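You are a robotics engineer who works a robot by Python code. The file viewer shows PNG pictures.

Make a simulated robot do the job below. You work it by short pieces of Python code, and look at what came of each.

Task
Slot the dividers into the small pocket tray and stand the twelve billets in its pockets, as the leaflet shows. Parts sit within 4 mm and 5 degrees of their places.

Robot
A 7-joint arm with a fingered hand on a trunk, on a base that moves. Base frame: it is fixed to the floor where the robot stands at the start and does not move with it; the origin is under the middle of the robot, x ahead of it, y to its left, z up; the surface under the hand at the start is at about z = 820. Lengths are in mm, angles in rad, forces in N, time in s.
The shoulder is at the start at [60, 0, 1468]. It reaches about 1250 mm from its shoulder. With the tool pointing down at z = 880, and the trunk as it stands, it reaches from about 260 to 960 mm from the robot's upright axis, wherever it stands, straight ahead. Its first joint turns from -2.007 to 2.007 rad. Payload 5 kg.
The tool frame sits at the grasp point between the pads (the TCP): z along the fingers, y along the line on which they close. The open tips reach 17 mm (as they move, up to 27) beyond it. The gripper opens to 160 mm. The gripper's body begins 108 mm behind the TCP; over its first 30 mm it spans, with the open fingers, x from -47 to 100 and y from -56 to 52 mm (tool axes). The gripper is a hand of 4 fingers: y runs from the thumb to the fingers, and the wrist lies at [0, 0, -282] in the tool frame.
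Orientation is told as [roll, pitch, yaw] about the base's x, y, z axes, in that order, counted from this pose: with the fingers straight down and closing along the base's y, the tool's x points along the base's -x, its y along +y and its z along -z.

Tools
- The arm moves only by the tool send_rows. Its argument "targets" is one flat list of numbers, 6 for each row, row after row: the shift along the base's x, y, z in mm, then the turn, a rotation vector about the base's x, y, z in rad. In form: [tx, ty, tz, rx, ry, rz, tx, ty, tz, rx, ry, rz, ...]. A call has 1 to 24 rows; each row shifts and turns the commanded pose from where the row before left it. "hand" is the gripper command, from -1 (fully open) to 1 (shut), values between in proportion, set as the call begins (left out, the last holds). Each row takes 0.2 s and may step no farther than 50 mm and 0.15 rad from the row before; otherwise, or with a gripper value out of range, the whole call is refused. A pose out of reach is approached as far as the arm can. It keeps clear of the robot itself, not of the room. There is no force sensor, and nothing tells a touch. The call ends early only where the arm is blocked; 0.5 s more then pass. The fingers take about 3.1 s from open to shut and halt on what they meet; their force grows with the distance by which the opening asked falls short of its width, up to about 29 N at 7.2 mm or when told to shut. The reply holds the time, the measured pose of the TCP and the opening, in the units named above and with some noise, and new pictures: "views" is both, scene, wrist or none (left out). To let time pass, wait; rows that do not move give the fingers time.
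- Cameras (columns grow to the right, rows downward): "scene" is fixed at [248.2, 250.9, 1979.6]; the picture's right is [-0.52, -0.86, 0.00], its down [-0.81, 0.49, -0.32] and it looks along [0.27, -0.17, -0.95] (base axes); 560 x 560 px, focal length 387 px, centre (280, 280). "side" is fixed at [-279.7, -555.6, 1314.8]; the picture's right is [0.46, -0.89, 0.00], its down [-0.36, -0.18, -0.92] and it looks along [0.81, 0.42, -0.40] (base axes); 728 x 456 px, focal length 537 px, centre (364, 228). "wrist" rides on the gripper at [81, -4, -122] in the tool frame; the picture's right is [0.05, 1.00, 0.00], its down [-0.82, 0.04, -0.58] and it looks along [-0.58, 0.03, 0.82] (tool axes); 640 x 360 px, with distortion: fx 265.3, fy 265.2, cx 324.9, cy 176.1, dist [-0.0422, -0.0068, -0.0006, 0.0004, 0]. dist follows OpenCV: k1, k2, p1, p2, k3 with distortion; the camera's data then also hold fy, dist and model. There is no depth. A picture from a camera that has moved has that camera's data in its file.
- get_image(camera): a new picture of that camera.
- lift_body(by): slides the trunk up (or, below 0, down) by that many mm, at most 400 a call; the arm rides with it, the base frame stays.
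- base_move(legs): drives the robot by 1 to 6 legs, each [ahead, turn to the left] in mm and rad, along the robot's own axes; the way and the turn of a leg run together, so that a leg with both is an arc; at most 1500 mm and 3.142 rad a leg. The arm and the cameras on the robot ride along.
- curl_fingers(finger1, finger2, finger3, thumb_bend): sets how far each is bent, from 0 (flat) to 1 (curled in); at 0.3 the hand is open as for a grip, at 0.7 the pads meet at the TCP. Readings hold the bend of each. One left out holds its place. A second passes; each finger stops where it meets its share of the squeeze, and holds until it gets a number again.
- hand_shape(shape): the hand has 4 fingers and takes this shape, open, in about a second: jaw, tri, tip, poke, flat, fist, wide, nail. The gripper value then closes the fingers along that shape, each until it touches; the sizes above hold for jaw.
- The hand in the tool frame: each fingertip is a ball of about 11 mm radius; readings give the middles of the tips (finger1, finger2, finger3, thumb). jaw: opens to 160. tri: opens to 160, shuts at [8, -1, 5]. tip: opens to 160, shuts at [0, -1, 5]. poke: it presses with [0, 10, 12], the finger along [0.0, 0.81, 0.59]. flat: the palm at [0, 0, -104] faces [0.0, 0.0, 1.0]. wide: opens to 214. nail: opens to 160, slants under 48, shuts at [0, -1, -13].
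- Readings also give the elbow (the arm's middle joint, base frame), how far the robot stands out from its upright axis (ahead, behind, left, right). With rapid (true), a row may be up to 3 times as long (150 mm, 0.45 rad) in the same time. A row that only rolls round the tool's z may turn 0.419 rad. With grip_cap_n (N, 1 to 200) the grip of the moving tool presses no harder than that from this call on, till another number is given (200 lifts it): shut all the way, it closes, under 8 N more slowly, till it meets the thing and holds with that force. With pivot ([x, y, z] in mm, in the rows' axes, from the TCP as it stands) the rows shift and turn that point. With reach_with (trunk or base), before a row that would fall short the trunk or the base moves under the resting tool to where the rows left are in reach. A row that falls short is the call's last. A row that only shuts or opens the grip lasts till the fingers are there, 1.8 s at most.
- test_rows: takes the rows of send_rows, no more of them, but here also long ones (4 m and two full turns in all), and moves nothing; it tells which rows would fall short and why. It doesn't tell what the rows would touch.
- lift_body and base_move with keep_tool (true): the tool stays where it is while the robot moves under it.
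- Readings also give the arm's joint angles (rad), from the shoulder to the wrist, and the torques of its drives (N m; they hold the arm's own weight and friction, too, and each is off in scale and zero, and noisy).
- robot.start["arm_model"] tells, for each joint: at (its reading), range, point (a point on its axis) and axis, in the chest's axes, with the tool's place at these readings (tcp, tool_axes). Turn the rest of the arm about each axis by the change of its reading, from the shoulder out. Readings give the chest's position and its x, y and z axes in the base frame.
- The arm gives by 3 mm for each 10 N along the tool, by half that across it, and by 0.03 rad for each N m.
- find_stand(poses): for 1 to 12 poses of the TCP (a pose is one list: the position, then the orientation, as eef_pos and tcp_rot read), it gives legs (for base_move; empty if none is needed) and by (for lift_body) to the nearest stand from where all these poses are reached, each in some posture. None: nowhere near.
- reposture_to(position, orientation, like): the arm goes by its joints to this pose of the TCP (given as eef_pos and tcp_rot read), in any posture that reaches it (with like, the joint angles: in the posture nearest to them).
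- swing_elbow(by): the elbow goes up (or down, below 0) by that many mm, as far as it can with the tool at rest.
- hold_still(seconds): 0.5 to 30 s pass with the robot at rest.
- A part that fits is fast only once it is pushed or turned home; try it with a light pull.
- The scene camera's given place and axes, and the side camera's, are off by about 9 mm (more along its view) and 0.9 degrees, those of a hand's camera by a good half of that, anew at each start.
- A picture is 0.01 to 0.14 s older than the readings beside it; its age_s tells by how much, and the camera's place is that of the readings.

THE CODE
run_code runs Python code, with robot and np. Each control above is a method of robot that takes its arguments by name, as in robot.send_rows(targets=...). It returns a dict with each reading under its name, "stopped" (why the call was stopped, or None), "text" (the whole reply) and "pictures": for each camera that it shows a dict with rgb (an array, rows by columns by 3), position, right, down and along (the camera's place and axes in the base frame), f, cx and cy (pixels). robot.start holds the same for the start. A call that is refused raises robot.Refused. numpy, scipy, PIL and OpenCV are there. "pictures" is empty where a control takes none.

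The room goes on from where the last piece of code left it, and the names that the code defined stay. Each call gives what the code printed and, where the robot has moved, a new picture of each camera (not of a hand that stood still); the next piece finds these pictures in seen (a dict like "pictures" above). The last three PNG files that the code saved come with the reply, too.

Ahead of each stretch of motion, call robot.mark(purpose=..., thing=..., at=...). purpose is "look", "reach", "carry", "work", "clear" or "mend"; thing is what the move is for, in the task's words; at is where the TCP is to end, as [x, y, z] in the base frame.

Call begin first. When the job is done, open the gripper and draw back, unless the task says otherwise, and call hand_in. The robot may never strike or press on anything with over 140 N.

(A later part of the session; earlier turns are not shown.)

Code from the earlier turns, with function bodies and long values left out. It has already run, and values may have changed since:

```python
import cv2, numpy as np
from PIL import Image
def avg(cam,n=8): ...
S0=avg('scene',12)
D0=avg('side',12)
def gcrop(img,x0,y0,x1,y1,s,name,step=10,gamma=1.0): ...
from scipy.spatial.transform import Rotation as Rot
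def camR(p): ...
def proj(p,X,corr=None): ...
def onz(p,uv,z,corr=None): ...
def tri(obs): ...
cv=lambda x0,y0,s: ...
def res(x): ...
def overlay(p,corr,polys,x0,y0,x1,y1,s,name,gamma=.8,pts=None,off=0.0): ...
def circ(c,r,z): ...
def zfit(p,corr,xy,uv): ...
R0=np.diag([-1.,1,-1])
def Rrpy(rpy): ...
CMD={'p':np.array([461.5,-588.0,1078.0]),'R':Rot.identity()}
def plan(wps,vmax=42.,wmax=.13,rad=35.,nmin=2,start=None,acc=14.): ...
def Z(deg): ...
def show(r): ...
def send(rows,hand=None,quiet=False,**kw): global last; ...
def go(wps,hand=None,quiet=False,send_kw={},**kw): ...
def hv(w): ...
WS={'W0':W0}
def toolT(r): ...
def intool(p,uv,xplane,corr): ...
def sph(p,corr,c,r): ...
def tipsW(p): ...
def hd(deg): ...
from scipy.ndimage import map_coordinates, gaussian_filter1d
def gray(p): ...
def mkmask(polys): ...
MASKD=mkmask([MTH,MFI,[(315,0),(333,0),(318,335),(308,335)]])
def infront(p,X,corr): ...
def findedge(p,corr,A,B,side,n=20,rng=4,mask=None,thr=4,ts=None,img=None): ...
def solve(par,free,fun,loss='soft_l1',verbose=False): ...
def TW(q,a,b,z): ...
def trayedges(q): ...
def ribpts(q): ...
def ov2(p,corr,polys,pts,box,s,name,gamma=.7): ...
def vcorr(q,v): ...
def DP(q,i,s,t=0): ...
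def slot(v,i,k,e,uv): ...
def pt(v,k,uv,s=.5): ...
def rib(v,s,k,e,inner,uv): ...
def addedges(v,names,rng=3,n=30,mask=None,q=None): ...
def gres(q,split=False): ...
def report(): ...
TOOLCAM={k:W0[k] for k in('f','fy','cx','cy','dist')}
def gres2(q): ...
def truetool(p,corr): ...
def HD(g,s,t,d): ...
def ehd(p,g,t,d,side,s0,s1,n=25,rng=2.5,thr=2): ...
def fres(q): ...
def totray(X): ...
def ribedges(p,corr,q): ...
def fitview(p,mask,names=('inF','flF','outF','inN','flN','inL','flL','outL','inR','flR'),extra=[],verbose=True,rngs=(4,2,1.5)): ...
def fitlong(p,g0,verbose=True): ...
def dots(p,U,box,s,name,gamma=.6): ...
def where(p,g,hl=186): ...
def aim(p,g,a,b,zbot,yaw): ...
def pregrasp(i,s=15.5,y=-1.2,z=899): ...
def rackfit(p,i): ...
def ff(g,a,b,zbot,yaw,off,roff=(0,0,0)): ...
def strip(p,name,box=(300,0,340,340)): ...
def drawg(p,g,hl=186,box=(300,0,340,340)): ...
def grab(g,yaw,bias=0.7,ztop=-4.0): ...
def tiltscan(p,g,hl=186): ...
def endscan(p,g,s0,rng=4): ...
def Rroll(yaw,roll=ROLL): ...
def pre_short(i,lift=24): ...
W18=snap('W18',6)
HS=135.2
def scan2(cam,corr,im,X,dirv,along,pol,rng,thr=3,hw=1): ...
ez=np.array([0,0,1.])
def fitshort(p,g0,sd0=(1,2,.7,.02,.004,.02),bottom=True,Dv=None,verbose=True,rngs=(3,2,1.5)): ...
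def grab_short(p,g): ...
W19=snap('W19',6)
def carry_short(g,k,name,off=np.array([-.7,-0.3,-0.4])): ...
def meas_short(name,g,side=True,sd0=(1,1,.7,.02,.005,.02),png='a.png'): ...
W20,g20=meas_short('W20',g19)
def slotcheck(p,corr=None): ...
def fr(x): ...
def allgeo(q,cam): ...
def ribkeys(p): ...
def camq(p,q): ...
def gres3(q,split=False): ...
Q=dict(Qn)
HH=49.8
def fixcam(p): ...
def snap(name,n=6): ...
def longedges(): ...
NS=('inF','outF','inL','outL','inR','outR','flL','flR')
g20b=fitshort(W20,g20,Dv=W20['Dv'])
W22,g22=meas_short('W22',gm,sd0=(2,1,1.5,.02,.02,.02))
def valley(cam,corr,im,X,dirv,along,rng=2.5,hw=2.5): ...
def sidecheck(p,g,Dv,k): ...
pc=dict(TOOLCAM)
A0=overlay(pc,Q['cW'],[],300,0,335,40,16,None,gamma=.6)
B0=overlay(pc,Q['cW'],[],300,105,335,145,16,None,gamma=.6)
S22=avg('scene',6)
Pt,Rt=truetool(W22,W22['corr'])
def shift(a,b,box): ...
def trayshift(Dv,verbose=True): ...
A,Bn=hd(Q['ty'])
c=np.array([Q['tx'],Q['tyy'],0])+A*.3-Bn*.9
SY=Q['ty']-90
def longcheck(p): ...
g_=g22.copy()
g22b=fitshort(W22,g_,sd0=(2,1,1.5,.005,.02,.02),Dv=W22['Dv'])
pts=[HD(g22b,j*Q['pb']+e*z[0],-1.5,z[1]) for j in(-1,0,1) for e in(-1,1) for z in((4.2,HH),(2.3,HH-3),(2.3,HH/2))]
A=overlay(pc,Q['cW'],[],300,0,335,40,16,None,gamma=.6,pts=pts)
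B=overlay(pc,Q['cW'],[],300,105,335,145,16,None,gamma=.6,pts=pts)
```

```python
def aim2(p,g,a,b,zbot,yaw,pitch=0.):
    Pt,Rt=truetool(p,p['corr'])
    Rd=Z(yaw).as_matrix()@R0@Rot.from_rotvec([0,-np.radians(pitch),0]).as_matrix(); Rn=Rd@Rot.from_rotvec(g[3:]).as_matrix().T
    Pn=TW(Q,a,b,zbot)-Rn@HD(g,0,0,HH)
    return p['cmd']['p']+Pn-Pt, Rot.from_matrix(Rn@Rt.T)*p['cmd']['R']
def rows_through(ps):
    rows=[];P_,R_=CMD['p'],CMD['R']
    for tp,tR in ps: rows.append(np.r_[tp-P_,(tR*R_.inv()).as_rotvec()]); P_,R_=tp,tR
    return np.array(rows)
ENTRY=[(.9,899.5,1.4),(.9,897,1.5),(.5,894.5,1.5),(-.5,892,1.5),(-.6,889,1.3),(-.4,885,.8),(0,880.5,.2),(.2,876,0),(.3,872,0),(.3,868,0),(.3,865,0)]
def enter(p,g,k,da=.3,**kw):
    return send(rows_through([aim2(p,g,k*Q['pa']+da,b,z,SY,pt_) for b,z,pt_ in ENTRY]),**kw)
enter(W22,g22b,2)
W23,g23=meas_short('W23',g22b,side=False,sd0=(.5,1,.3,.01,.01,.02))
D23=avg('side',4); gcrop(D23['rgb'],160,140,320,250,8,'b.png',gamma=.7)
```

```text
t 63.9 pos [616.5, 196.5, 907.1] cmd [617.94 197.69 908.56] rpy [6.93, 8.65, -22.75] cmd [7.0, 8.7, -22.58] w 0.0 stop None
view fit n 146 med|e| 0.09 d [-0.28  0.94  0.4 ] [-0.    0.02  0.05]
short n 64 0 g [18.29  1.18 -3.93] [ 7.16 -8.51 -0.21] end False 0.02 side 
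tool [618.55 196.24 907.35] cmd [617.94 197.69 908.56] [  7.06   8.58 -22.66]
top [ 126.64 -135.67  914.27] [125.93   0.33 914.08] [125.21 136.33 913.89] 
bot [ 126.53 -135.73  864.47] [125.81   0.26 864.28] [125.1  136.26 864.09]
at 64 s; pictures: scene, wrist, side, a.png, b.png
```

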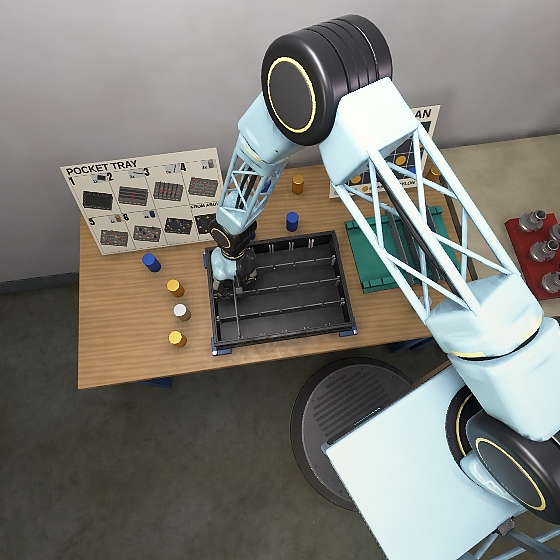

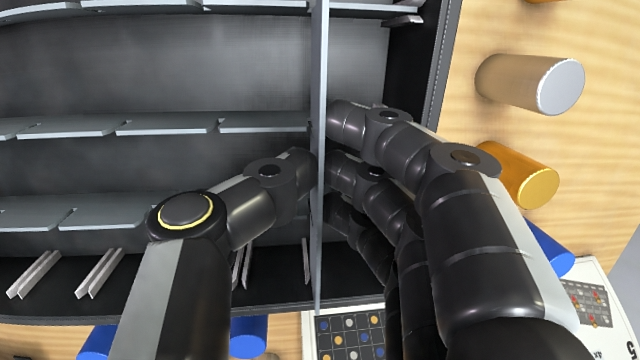

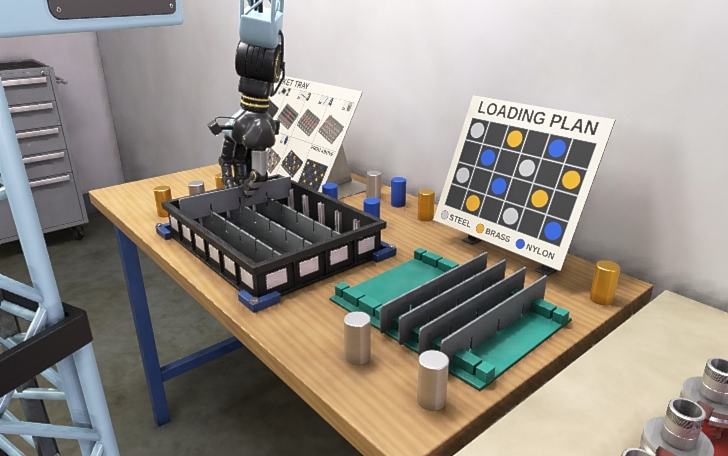

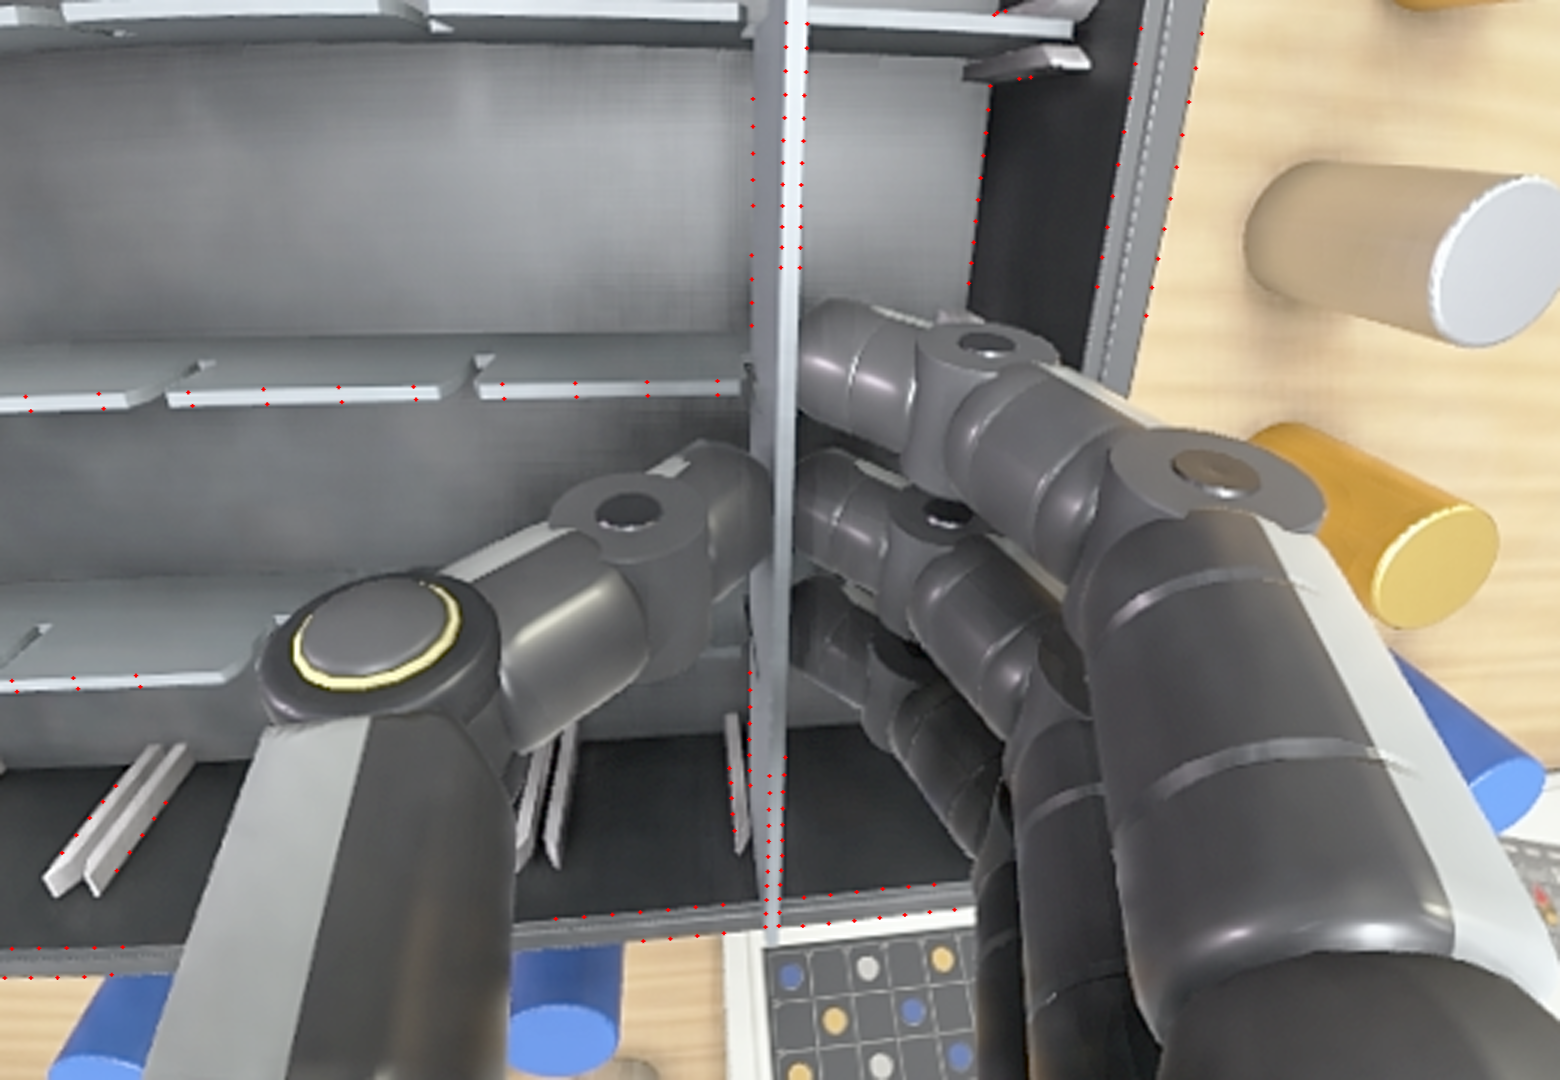

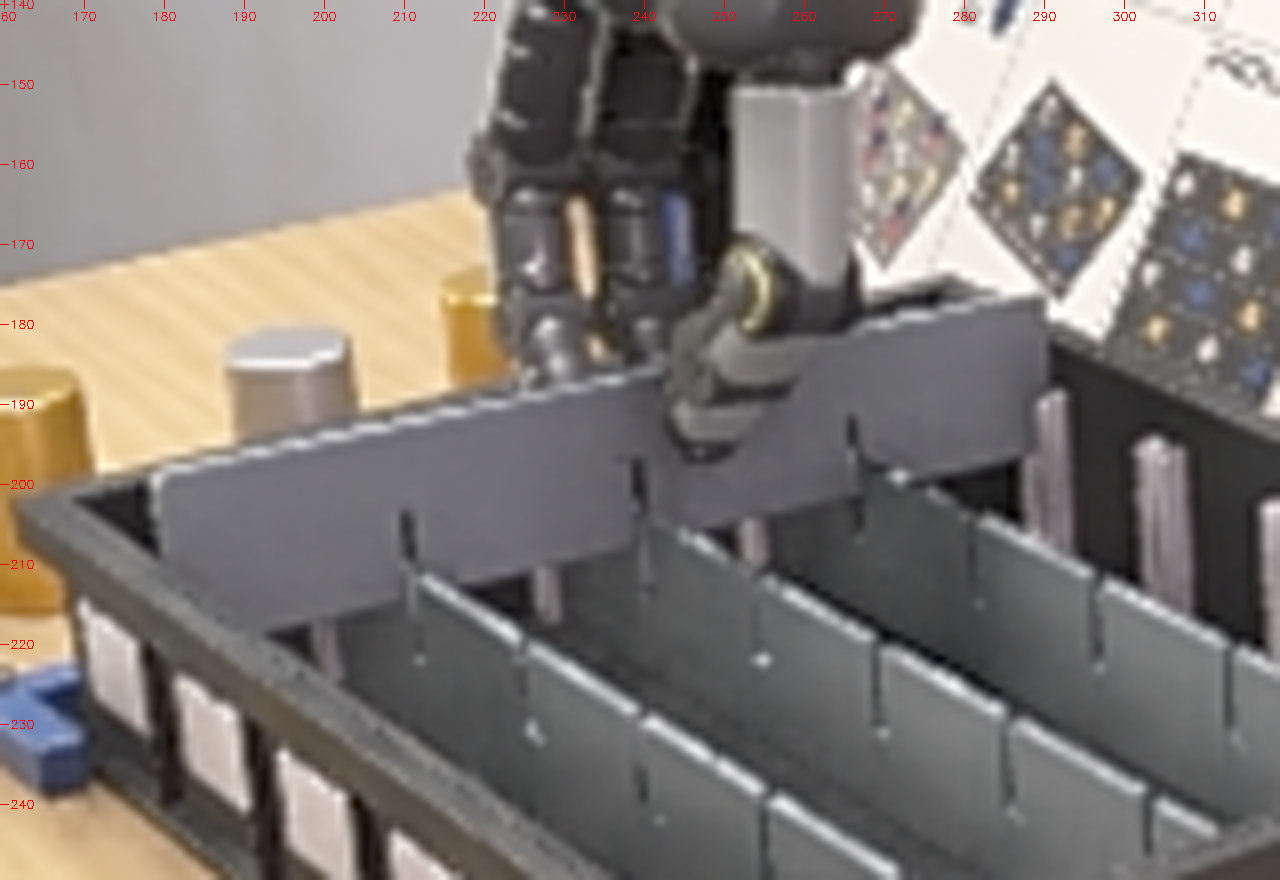

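```python
print(endscan(W23,g22b,130,rng=5))
g_=g22b.copy(); g_[4]+=np.radians(1.7)
g23=fitshort(W23,g_,sd0=(2,1,1.5,.01,.03,.02),Dv=D23); Pt,Rt=where(W23,g23,136.5); sidecheck(W23,g23,D23,2); longcheck(W23)
pl=[[Pt+Rt@HD(g23,*z) for z in [(-136,-1.5,0),(136,-1.5,0),(136,-1.5,HH),(-136,-1.5,HH),(-136,-1.5,0)]]]
ov2(D23,Q['cD'],pl,None,(165,160,305,240),10,'a.png')
print(last['joint torques'],last['fingertips'])
gcrop(W23['rgb'],280,220,350,340,9,'b.png',gamma=.6)
```

```text
(np.float64(131.25), array([317.79, 315.77]), np.float32(16.124495))
short n 65 26 g [18.88  1.17 -4.89] [ 7.15 -7.02 -0.32] end True -0.13 side [-0.3 -1.   0.1  0.2  0.3  0.2 -0.1  0.9 -0.   0.2  1.3 -0.9 -0.  -0.1 -0.2 -0.1 -0.4 -0.5  0.7 -0.2  0.2 -0.4  0.2 -0.3  0.   1.2]
tool [618.55 196.24 907.35] cmd [617.94 197.69 908.56] [  7.06   8.58 -22.66]
top [ 126.06 -136.56  918.81] [125.8   -0.11 915.11] [125.55 136.34 911.41] 
bot [ 125.97 -137.91  869.02] [125.71  -1.46 865.33] [125.46 134.99 861.63]
own slots ds [[0.7, 23.2], [1.5, 33.3], [3.4, 22.5]]
long slots as db -1 [[-5.8, 30.3], [-2.5, 42.3], [-2.0, 27.4]]
long slots as db 0 [[-5.7, 11.1], [-1.9, 23.1], [-1.4, 39.9]]
long slots as db 1 [[0.3, 13.8], [-1.3, 28.2], [-1.5, 40.0]]
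long b [([-0.29, -0.04], 17), ([0.76, 0.81], 24), ([0.72, 0.98], 12)]
[-2.31, -35.68, 1.85, -6.35, 0.67, 0.55, 0.14] [[29.8, 9.3, 4.4], [-0.1, 10.0, 6.3], [-30.1, 10.2, 5.9], [0.1, -10.5, 3.1]]
at 64 s; pictures: a.png, b.png
```

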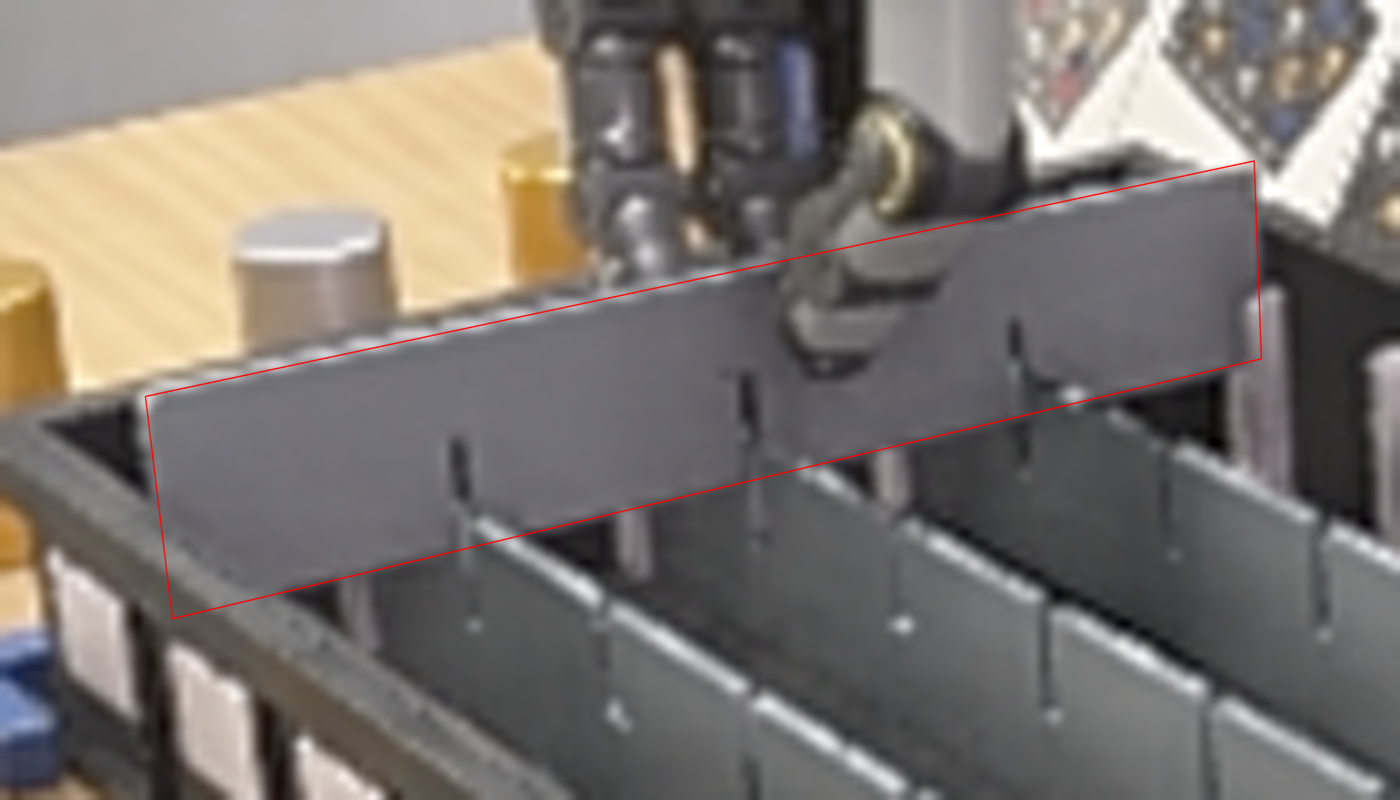

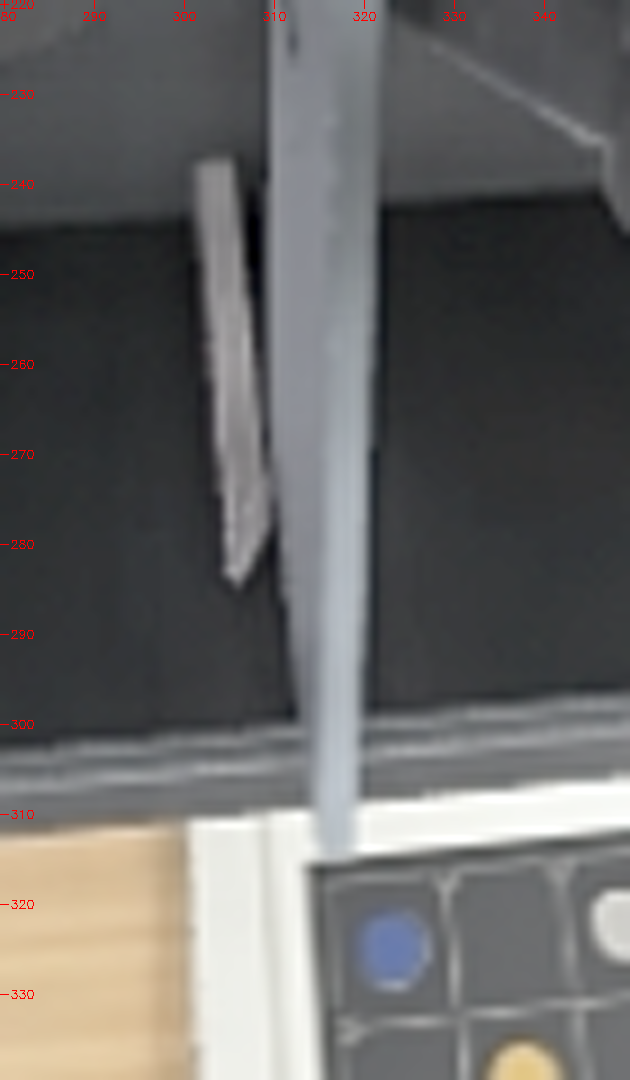

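```python
robot.mark(purpose='carry',thing='short divider 1',at=list(aim2(W23,g23,2*Q['pa']+.3,.3,Q['zf'],SY)[0]))
path=[(.0,863,-.6),(.3,860,0),(.3,855,0),(.3,848,0),(.3,841,0),(.3,835,0),(.3,830,0),(.3,826.5,0),(.3,824,0)]
r=send(rows_through([aim2(W23,g23,2*Q['pa']+.3,b,z,SY,pt_) for b,z,pt_ in path]))
print(r['joint torques'])
W24,g24=meas_short('W24',g23,side=False,sd0=(.7,1,.7,.01,.02,.02)); longcheck(W24)
D24=avg('side',4); Pt,Rt=truetool(W24,W24['corr'])
ov2(D24,Q['cD'],[[TW(Q,2*Q['pa']+1.5,-136,Q['zt']),TW(Q,2*Q['pa']+1.5,136,Q['zt'])]],None,(165,160,305,240),10,'b.png')
```

```text
t 66.0 pos [616.5, 197.1, 868.8] cmd [618.36 197.1  867.74] rpy [7.1, 7.1, -22.57] cmd [7.11, 7.15, -22.46] w 0.0 stop None
[-3.5, -36.1, 0.11, -4.64, 0.54, 0.4, 0.36]
view fit n 94 med|e| 0.12 d [0.78 1.5  0.49] [ 0.04 -0.01 -0.01]
short n 63 0 g [18.93  1.11 -4.64] [ 7.2  -7.25 -0.07] end True 0.02 side 
tool [619.19 195.58 868.58] cmd [618.36 197.1  867.74] [  7.32   7.09 -22.51]
top [ 125.94 -135.54  875.27] [125.35   0.46 875.62] [124.75 136.45 875.97] 
bot [ 126.02 -135.41  825.47] [125.42   0.58 825.82] [124.82 136.58 826.17]
long b [None, ([0.76, 0.81], 15), ([0.82, 1.1], 14)]
at 66 s; pictures: scene, wrist, side, a.png, b.png
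```

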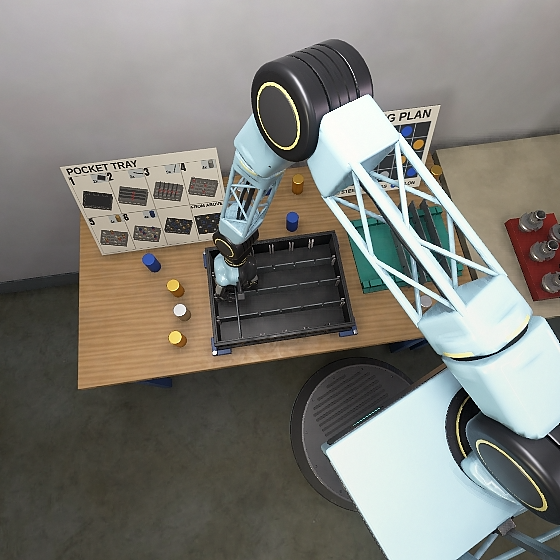

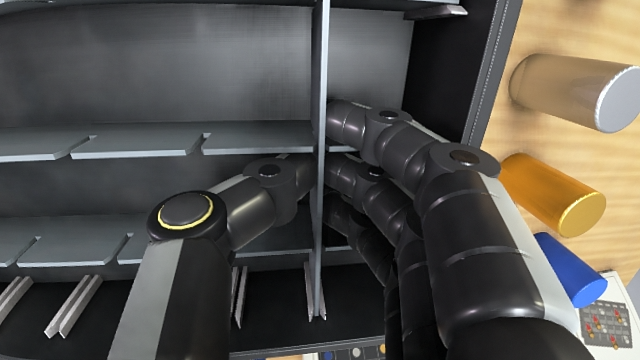

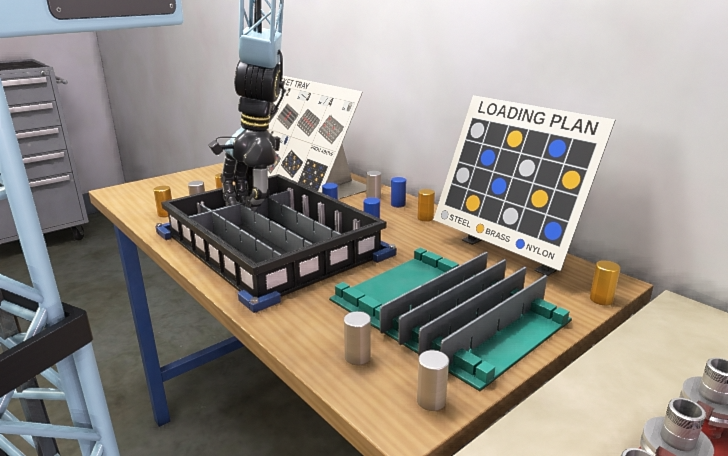

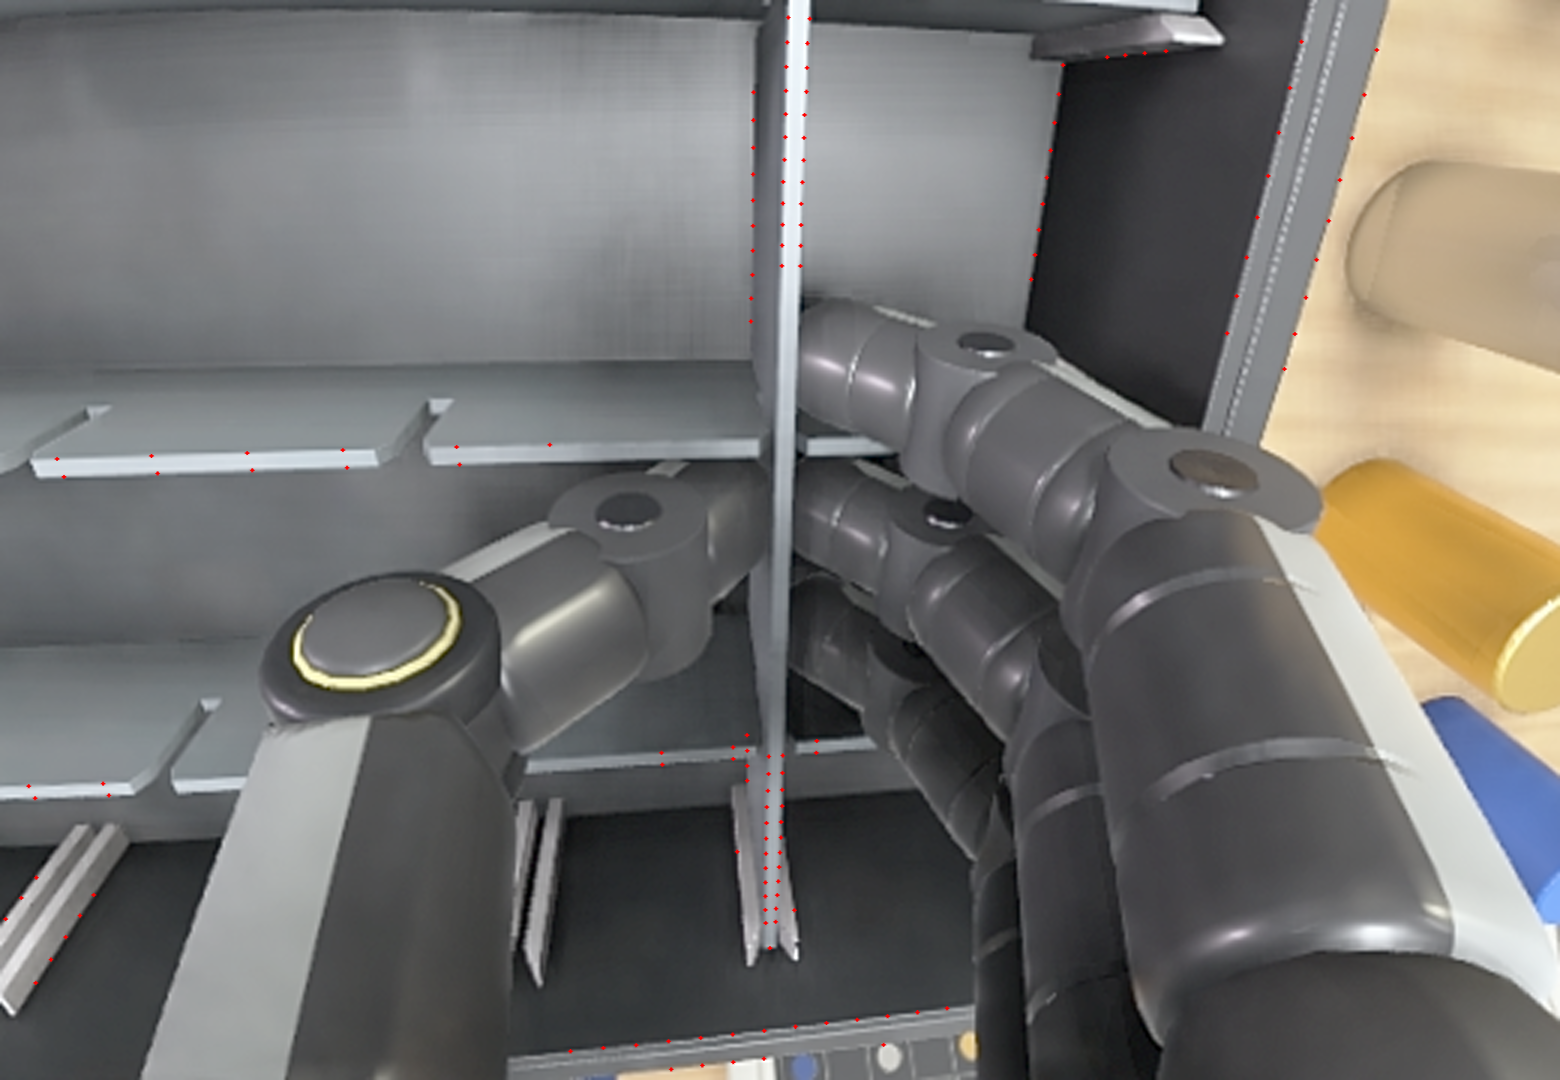

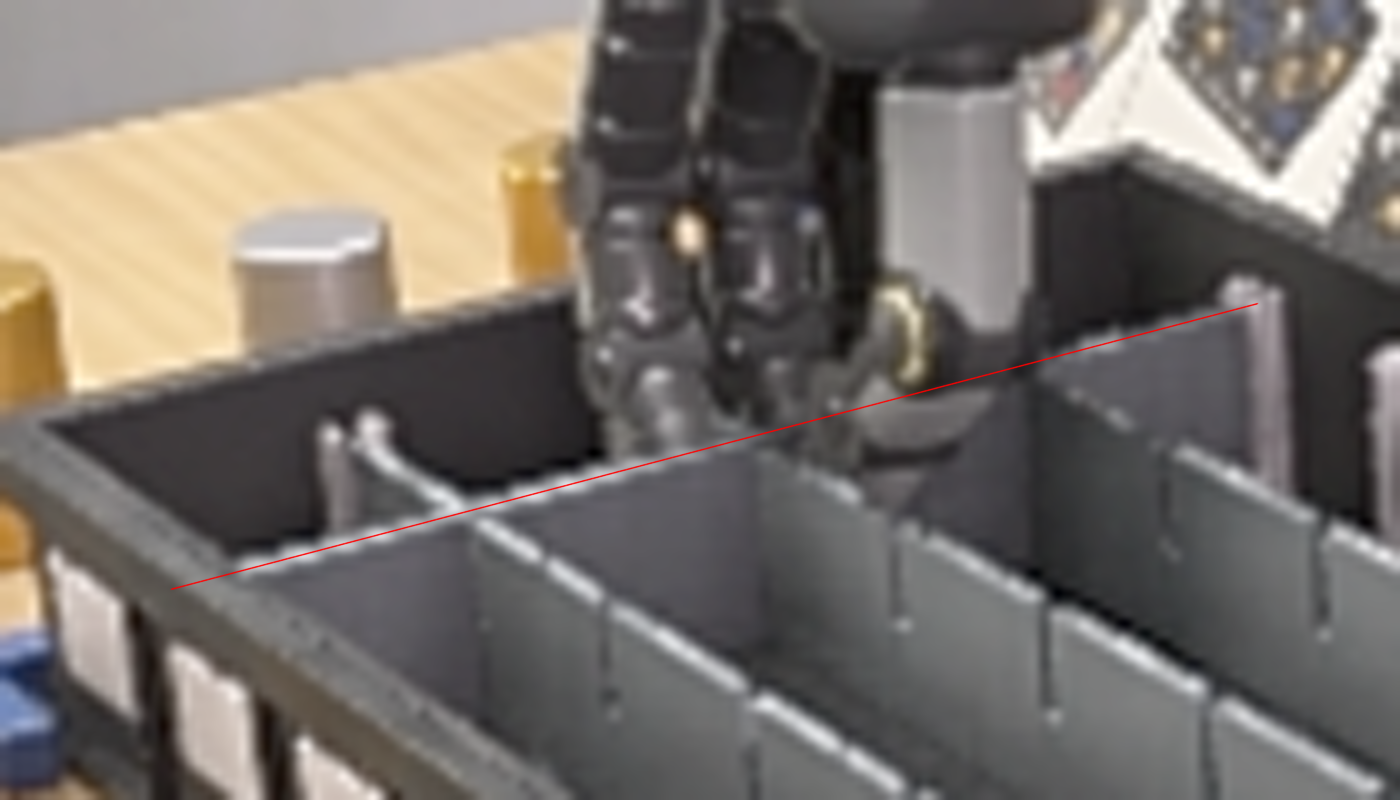

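```python
ROLL=5.0
def Rroll(yaw,roll=None): return Rot.from_matrix(Z(yaw).as_matrix()@R0@Rot.from_rotvec([np.radians(roll or ROLL),0,0]).as_matrix().T@R0)
GS=np.r_[16,0.2,-4.5,np.radians(ROLL),0,0]
for p in(W18,W19): Pt,Rt=truetool(p,Q['cW']); print(Pt-p['cmd']['p'])
def pre_short(i,lift=24,off=np.array([0,-1.5,-.3])):
    R=Rroll(Q['div%d'%i][2]-.2); p=DP(Q,i,0)-(R.as_matrix()@R0)@GS[:3]-off; return p+[0,0,lift],R
def grab_short(p,g):
    Rc=p['cmd']['R'].as_matrix()@R0; Cd=p['cmd']['p']+Rc@g[:3]; Rn=Rot.from_rotvec([0,0,-g[5]])*p['cmd']['R']
    tp=Cd-(Rn.as_matrix()@R0)@GS[:3]; print('shift',tp-CMD['p'])
    assert np.linalg.norm((tp-CMD['p'])[:2])<5
    go([(tp,Rn)],acc=8,quiet=True)
    send([[0]*6],hand=1,grip_cap_n=25)
def next_short(i,n):
    robot.mark(purpose='clear',thing='short divider %d'%(n-1),at=list(CMD['p']+[0,0,60]))
    send([[0]*6],hand=hv(10),quiet=True)
    up=CMD['p']+[0,0,85]; Rnow=CMD['R']
    tp,tR=pre_short(i); over=tp.copy(); over[2]=955
    robot.mark(purpose='reach',thing='short divider %d'%n,at=[tp[0],tp[1],873])
    go([(up,Rnow,45),(over,tR,45),(tp,tR)])
    p=snap('Wp%d'%i,6); g0=rackfit(p,i); print('model',g0[:3],np.degrees(g0[3:]))
    g=fitshort(p,g0,sd0=(1,2,.6,.01,.003,.02))
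    assert abs(g[:3]-g0[:3]).max()<2.5
    grab_short(p,g)
    p=snap('Wg%d'%i,6); g0=rackfit(p,i); print('model',g0[:3],np.degrees(g0[3:])); g=fitshort(p,g0,sd0=(1,2,.6,.01,.003,.02))
    dots(p,p['UG'],(200,0,440,340),3.2,'c.png')
    return g
gg=next_short(6,2)
carry_short(gg,1,'short divider 2',off=np.array([-.3,-1.2,-.6]))
W25,g25=meas_short('W25',gg); sidecheck(W25,g25,W25['Dv'],1); longcheck(W25); print(trayshift(W25['Dv']))
def notch(p,g,name='c.png'):
    pts=[HD(g,j*Q['pb']+e*z[0],-1.5,z[1]) for j in(-1,0,1) for e in(-1,1) for z in((4.2,HH),(2.3,HH-3),(2.3,HH/2))]+[HD(g,HS,0,0)]
    pc=dict(TOOLCAM); pc['rgb']=p['rgb']
    Image.fromarray(np.hstack([overlay(pc,Q['cW'],[],302,y,330,y+45,14,None,gamma=.6,pts=pts) for y in(0,100,190,265)])).save(name)
notch(W25,g25)
```

```text
[ 0.19 -2.86 -0.7 ]
[ 0.4  -2.34 -1.73]
t 72.1 pos [451.8, -428.5, 895.3] cmd [ 453.79 -429.08  896.93] rpy [5.04, 0.11, -20.63] cmd [5.0, 0.0, -20.47] w 10.3 stop None
model [13.74 -2.48 18.06] [ 5.02 -0.23 -0.31]
short n 62 0 g [14.13 -3.48 18.32] [ 5.02 -0.18 -0.36] end True 0.07 side 
shift [  1.2   -2.13 -23.06]
t 74.0 pos [454.9, -433.0, 872.7] cmd [ 454.98 -431.21  873.88] rpy [4.98, 0.23, -20.23] cmd [5.0, 0.0, -20.11] w 0.0 stop None
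model [16.08  1.67 -4.72] [ 5.08 -0.22  0.12]
short n 36 0 g [17.39  0.84 -3.9 ] [ 3.18 -0.12  0.95] end True 0.15 side 
t 78.9 pos [594.4, 139.2, 946.6] cmd [594.28 139.7  948.43] rpy [3.32, -0.11, -21.66] cmd [3.12, -0.03, -21.7] w 0.0 stop None
[-0.166, 1.042, 0.075, 1.998, -0.234, 0.072, -0.756]
view fit n 199 med|e| 0.11 d [1.45 0.38 0.48] [0.03 0.16 0.13]
short n 49 28 g [17.43  0.02 -3.53] [ 3.61 -0.25  0.22] end True -0.26 side [ 0.1  0.2 -0.1  0.1  0.1  0.  -0.8 -0.  -0.1 -0.4 -0.  -0.3  0.   0.8 -0.2 -0.8 -0.2 -0.3  0.4 -0.3  0.4 -0.3  0.3 -0.4  0.5  0.1  0.2 -0.8]
tool [595.15 139.44 946.28] cmd [594.28 139.7  948.43] [  3.32  -0.02 -21.71]
top [  61.64 -135.32  949.18] [ 63.34   0.67 949.8 ] [ 65.04 136.66 950.41] 
bot [  61.39 -135.09  899.38] [ 63.09   0.9  900.  ] [ 64.8  136.89 900.61]
own slots ds [[0.9, 54.8], [-3.4, 3.6], [1.8, 49.8]]
long slots as db -1 [[-3.0, 38.3], [-1.4, 33.5], [-1.3, 17.3]]
long slots as db 0 [[-2.7, 29.7], [-1.5, 31.9], [-1.4, 27.0]]
long slots as db 1 [[-2.9, 23.2], [-1.3, 32.3], [-1.3, 23.9]]
long b [([0.42, 0.31], 6), ([0.71, 0.86], 33), ([0.81, 0.98], 18)]
[0.1  0.01] 0.967 ab [-0.14  0.13]
[0.11 0.37] 0.927 ab [-1.42 -0.88]
[ 0.31 -0.13] 0.966 ab [0.2  0.77]
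[ 0.15 -0.12] 0.967 ab [0.26 0.44]
[0.03 0.28]
at 79 s; pictures: scene, wrist, side, a.png, b.png, c.png
```

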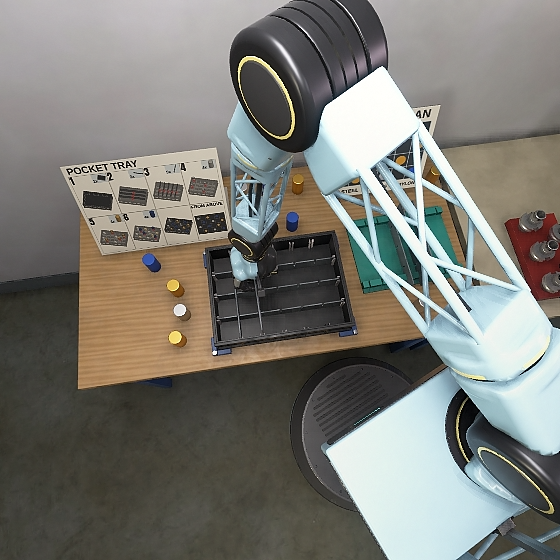

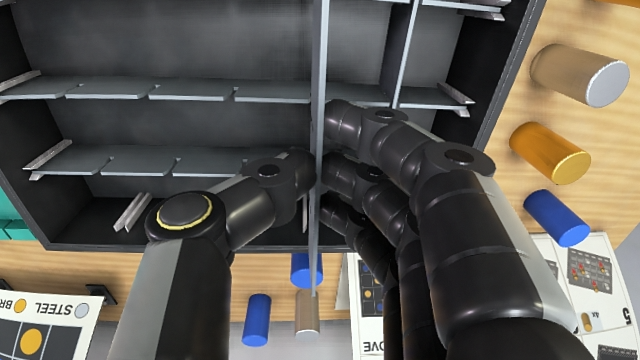

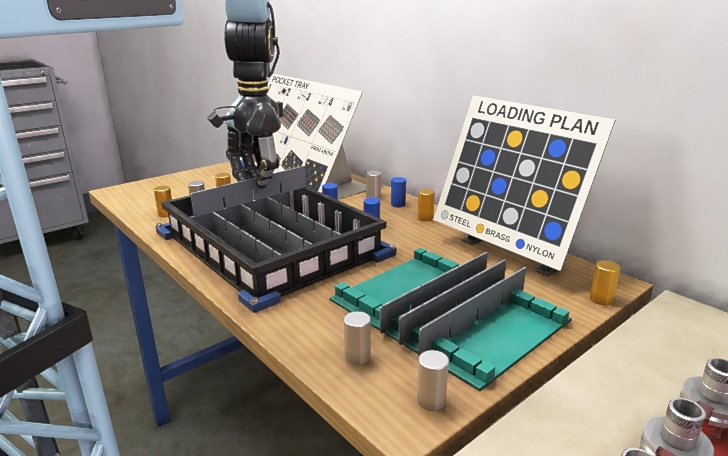

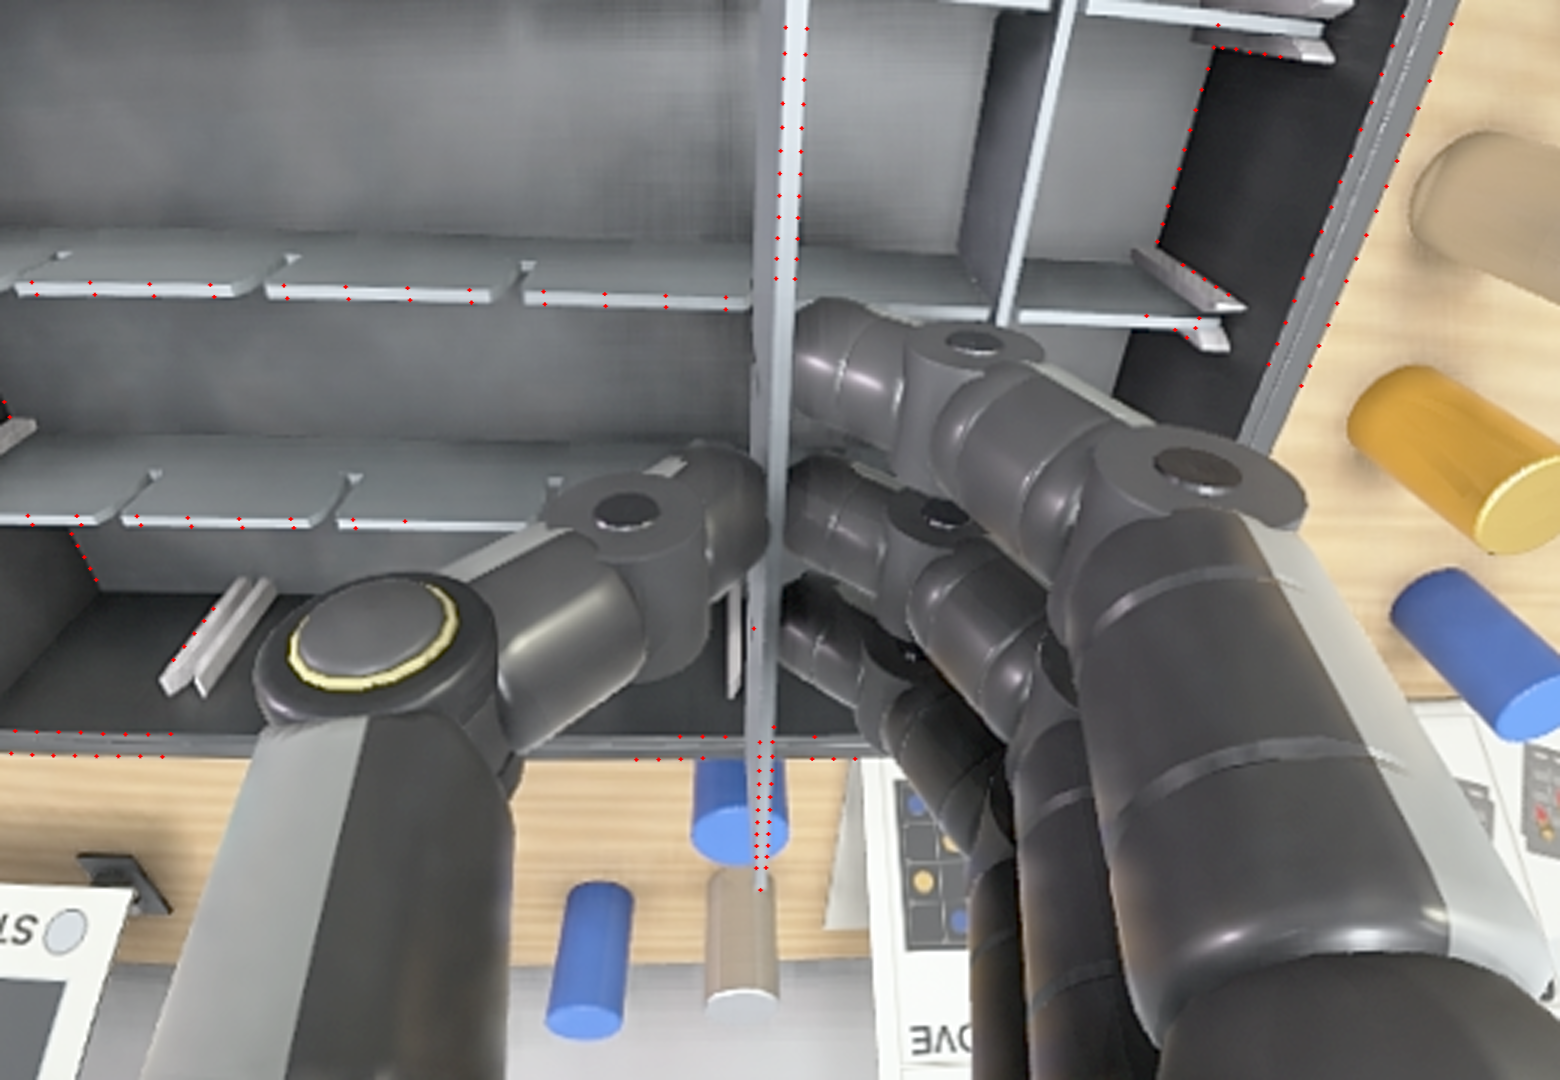

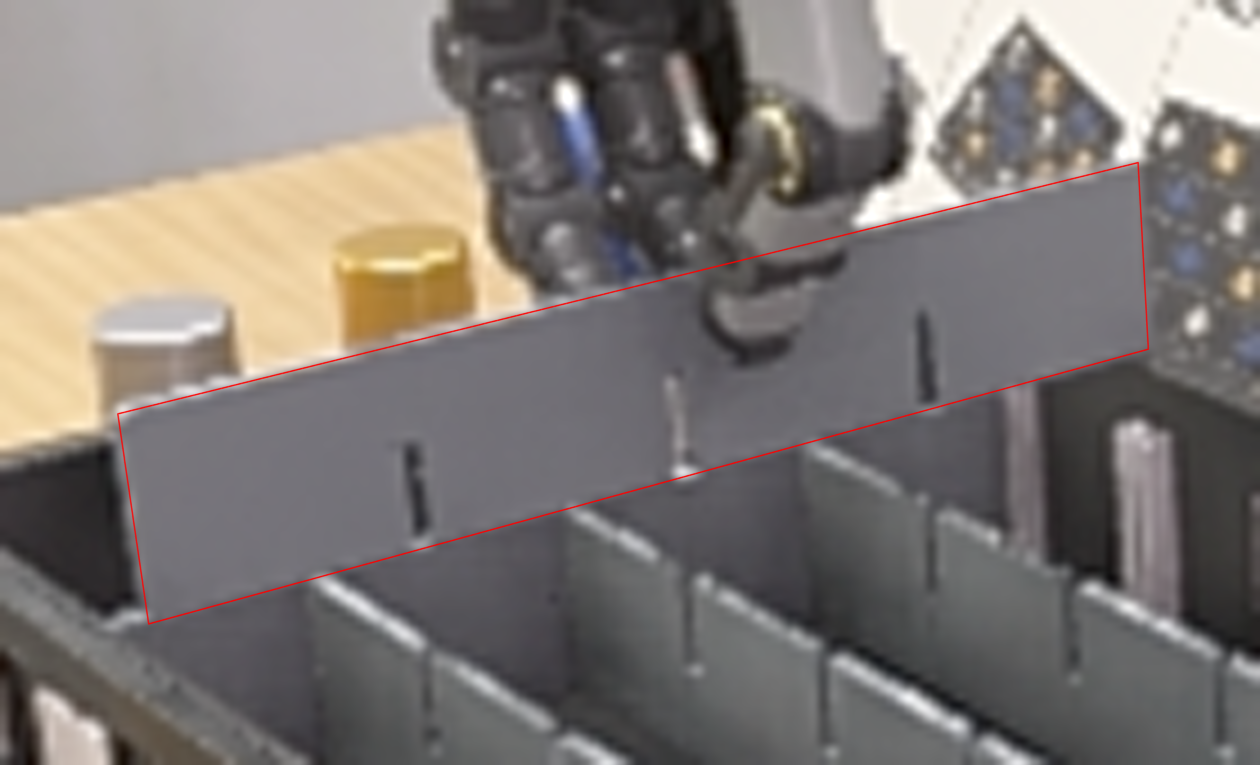

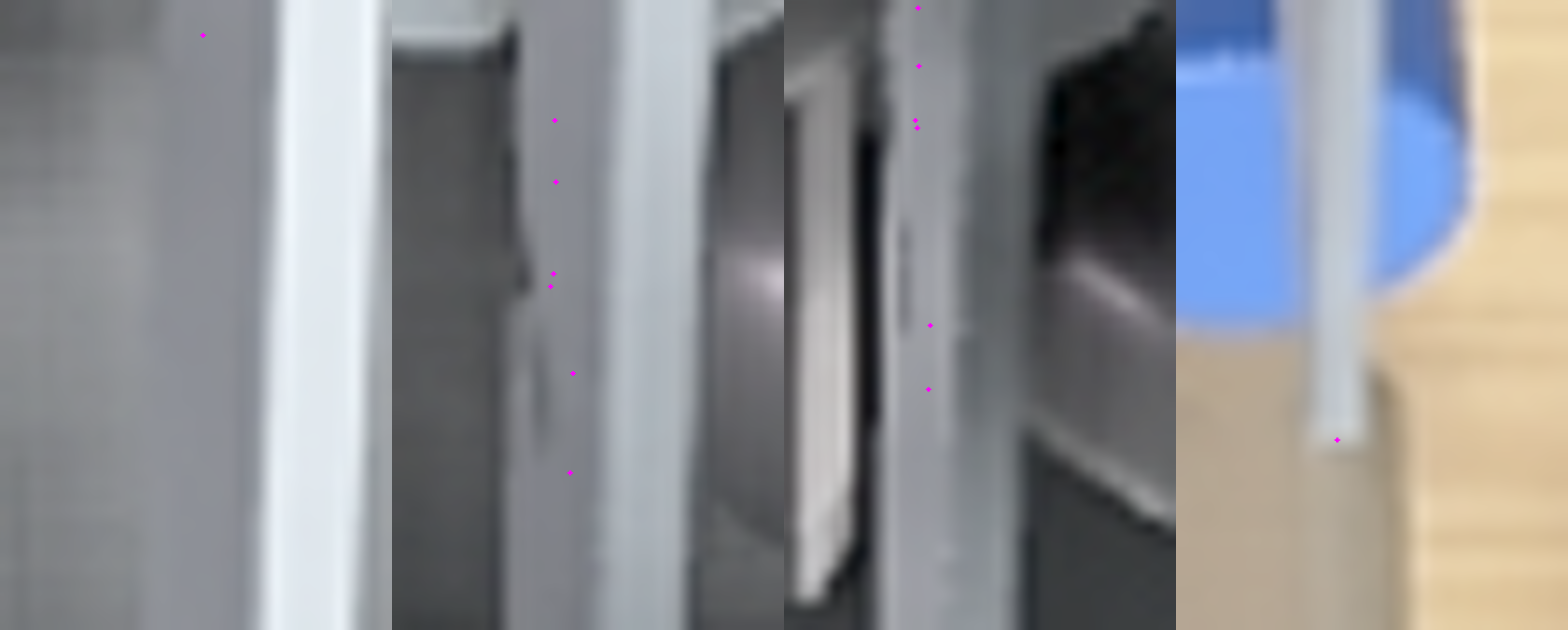

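```python
def movetray(da,db,dyaw):
    global SY
    A,Bn=hd(Q['ty']); c=np.array([Q['tx'],Q['tyy'],0])+A*da-Bn*db; Q['tx'],Q['tyy']=c[:2]; Q['ty']+=dyaw; SY=Q['ty']-90
movetray(-.1,-.3,.03)
fitview(W25,MASKD,names=NS,extra=longedges())
def refit_short(p,g,Dv,sd0=(1,1,.7,.005,.008,.02)):
    g_=fitshort(p,g,sd0=(1,2,.7,.02,.008,.03),bottom=False,verbose=False,rngs=(4,3,2))
    g_=tiltscan(p,g_,135); g_[[0,2,4]]=np.array(g)[[0,2,4]]
    return fitshort(p,g_,sd0=sd0,Dv=Dv)
g25=refit_short(W25,np.r_[16.5,0,-4.3,.1,-.003,0],W25['Dv']); where(W25,g25,136.5); sidecheck(W25,g25,W25['Dv'],1); notch(W25,g25); slotcheck(W25)
p=WS['Wg6']; g0=rackfit(p,6); g0[1]=0; g_=refit_short(p,g0,None,sd0=(1,1,.6,.005,.003,.02))
```

```text
view fit n 199 med|e| 0.11 d [1.35 0.11 0.28] [0.03 0.18 0.1 ]
tilt 5.4 [ 4.  3.  2.  2.  2.  3.  3.  6.  9. 11. 11. 11.  9.  7.  6.  6.  6.  6.  5.]
short n 65 29 g [17.57  0.02 -4.06] [ 5.67 -0.12  0.22] end True -0.08 side [ 0.1  0.1 -0.1  0.2 -0.1  0.1  0.1 -0.7  0.1 -0.  -0.3  0.1 -0.3  0.1  0.9 -0.  -0.9 -0.1 -0.1  0.3 -0.4  0.4 -0.3  0.3 -0.4  0.5  0.2  0.2 -0.7]
tool [594.81 139.48 946.28] cmd [594.28 139.7  948.43] [  3.32  -0.02 -21.68]
top [  61.57 -135.95  950.  ] [ 63.3    0.54 950.32] [ 65.04 137.03 950.65] 
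bot [  59.54 -135.81  900.24] [ 61.27   0.68 900.57] [ 63.   137.17 900.89]
own slots ds [[0.9, 54.7], [-3.8, 3.6], [1.3, 49.1]]
long slots as db -1 [[-2.8, 34.6], [-1.1, 31.4], [-1.1, 15.8]]
long slots as db 0 [[-2.5, 27.3], [-1.2, 30.5], [-1.2, 25.6]]
long slots as db 1 [[-2.7, 21.8], [-1.0, 31.9], [-1.0, 23.2]]
row -1 []
row 0 [(-2, -1, 0.4), (-2, 1, 0.0), (-1, -1, 0.2), (-1, 1, 0.2), (0, -1, -0.0), (0, 1, -0.0), (1, -1, 1.2)]
row 1 [(-2, -1, 0.1), (-2, 1, -0.0), (-1, -1, 0.1), (-1, 1, 0.2)]
tilt 2.8 [11.  6. 10. 12. 12. 12. 12.  7.  4.  2.  2.  2.  2.  2.  2.  4.  4.  3.  2.]
short n 60 0 g [16.68 -0.8  -3.39] [ 3.37 -0.17  0.08] end True 0.1 side
at 79 s; pictures: c.png
```

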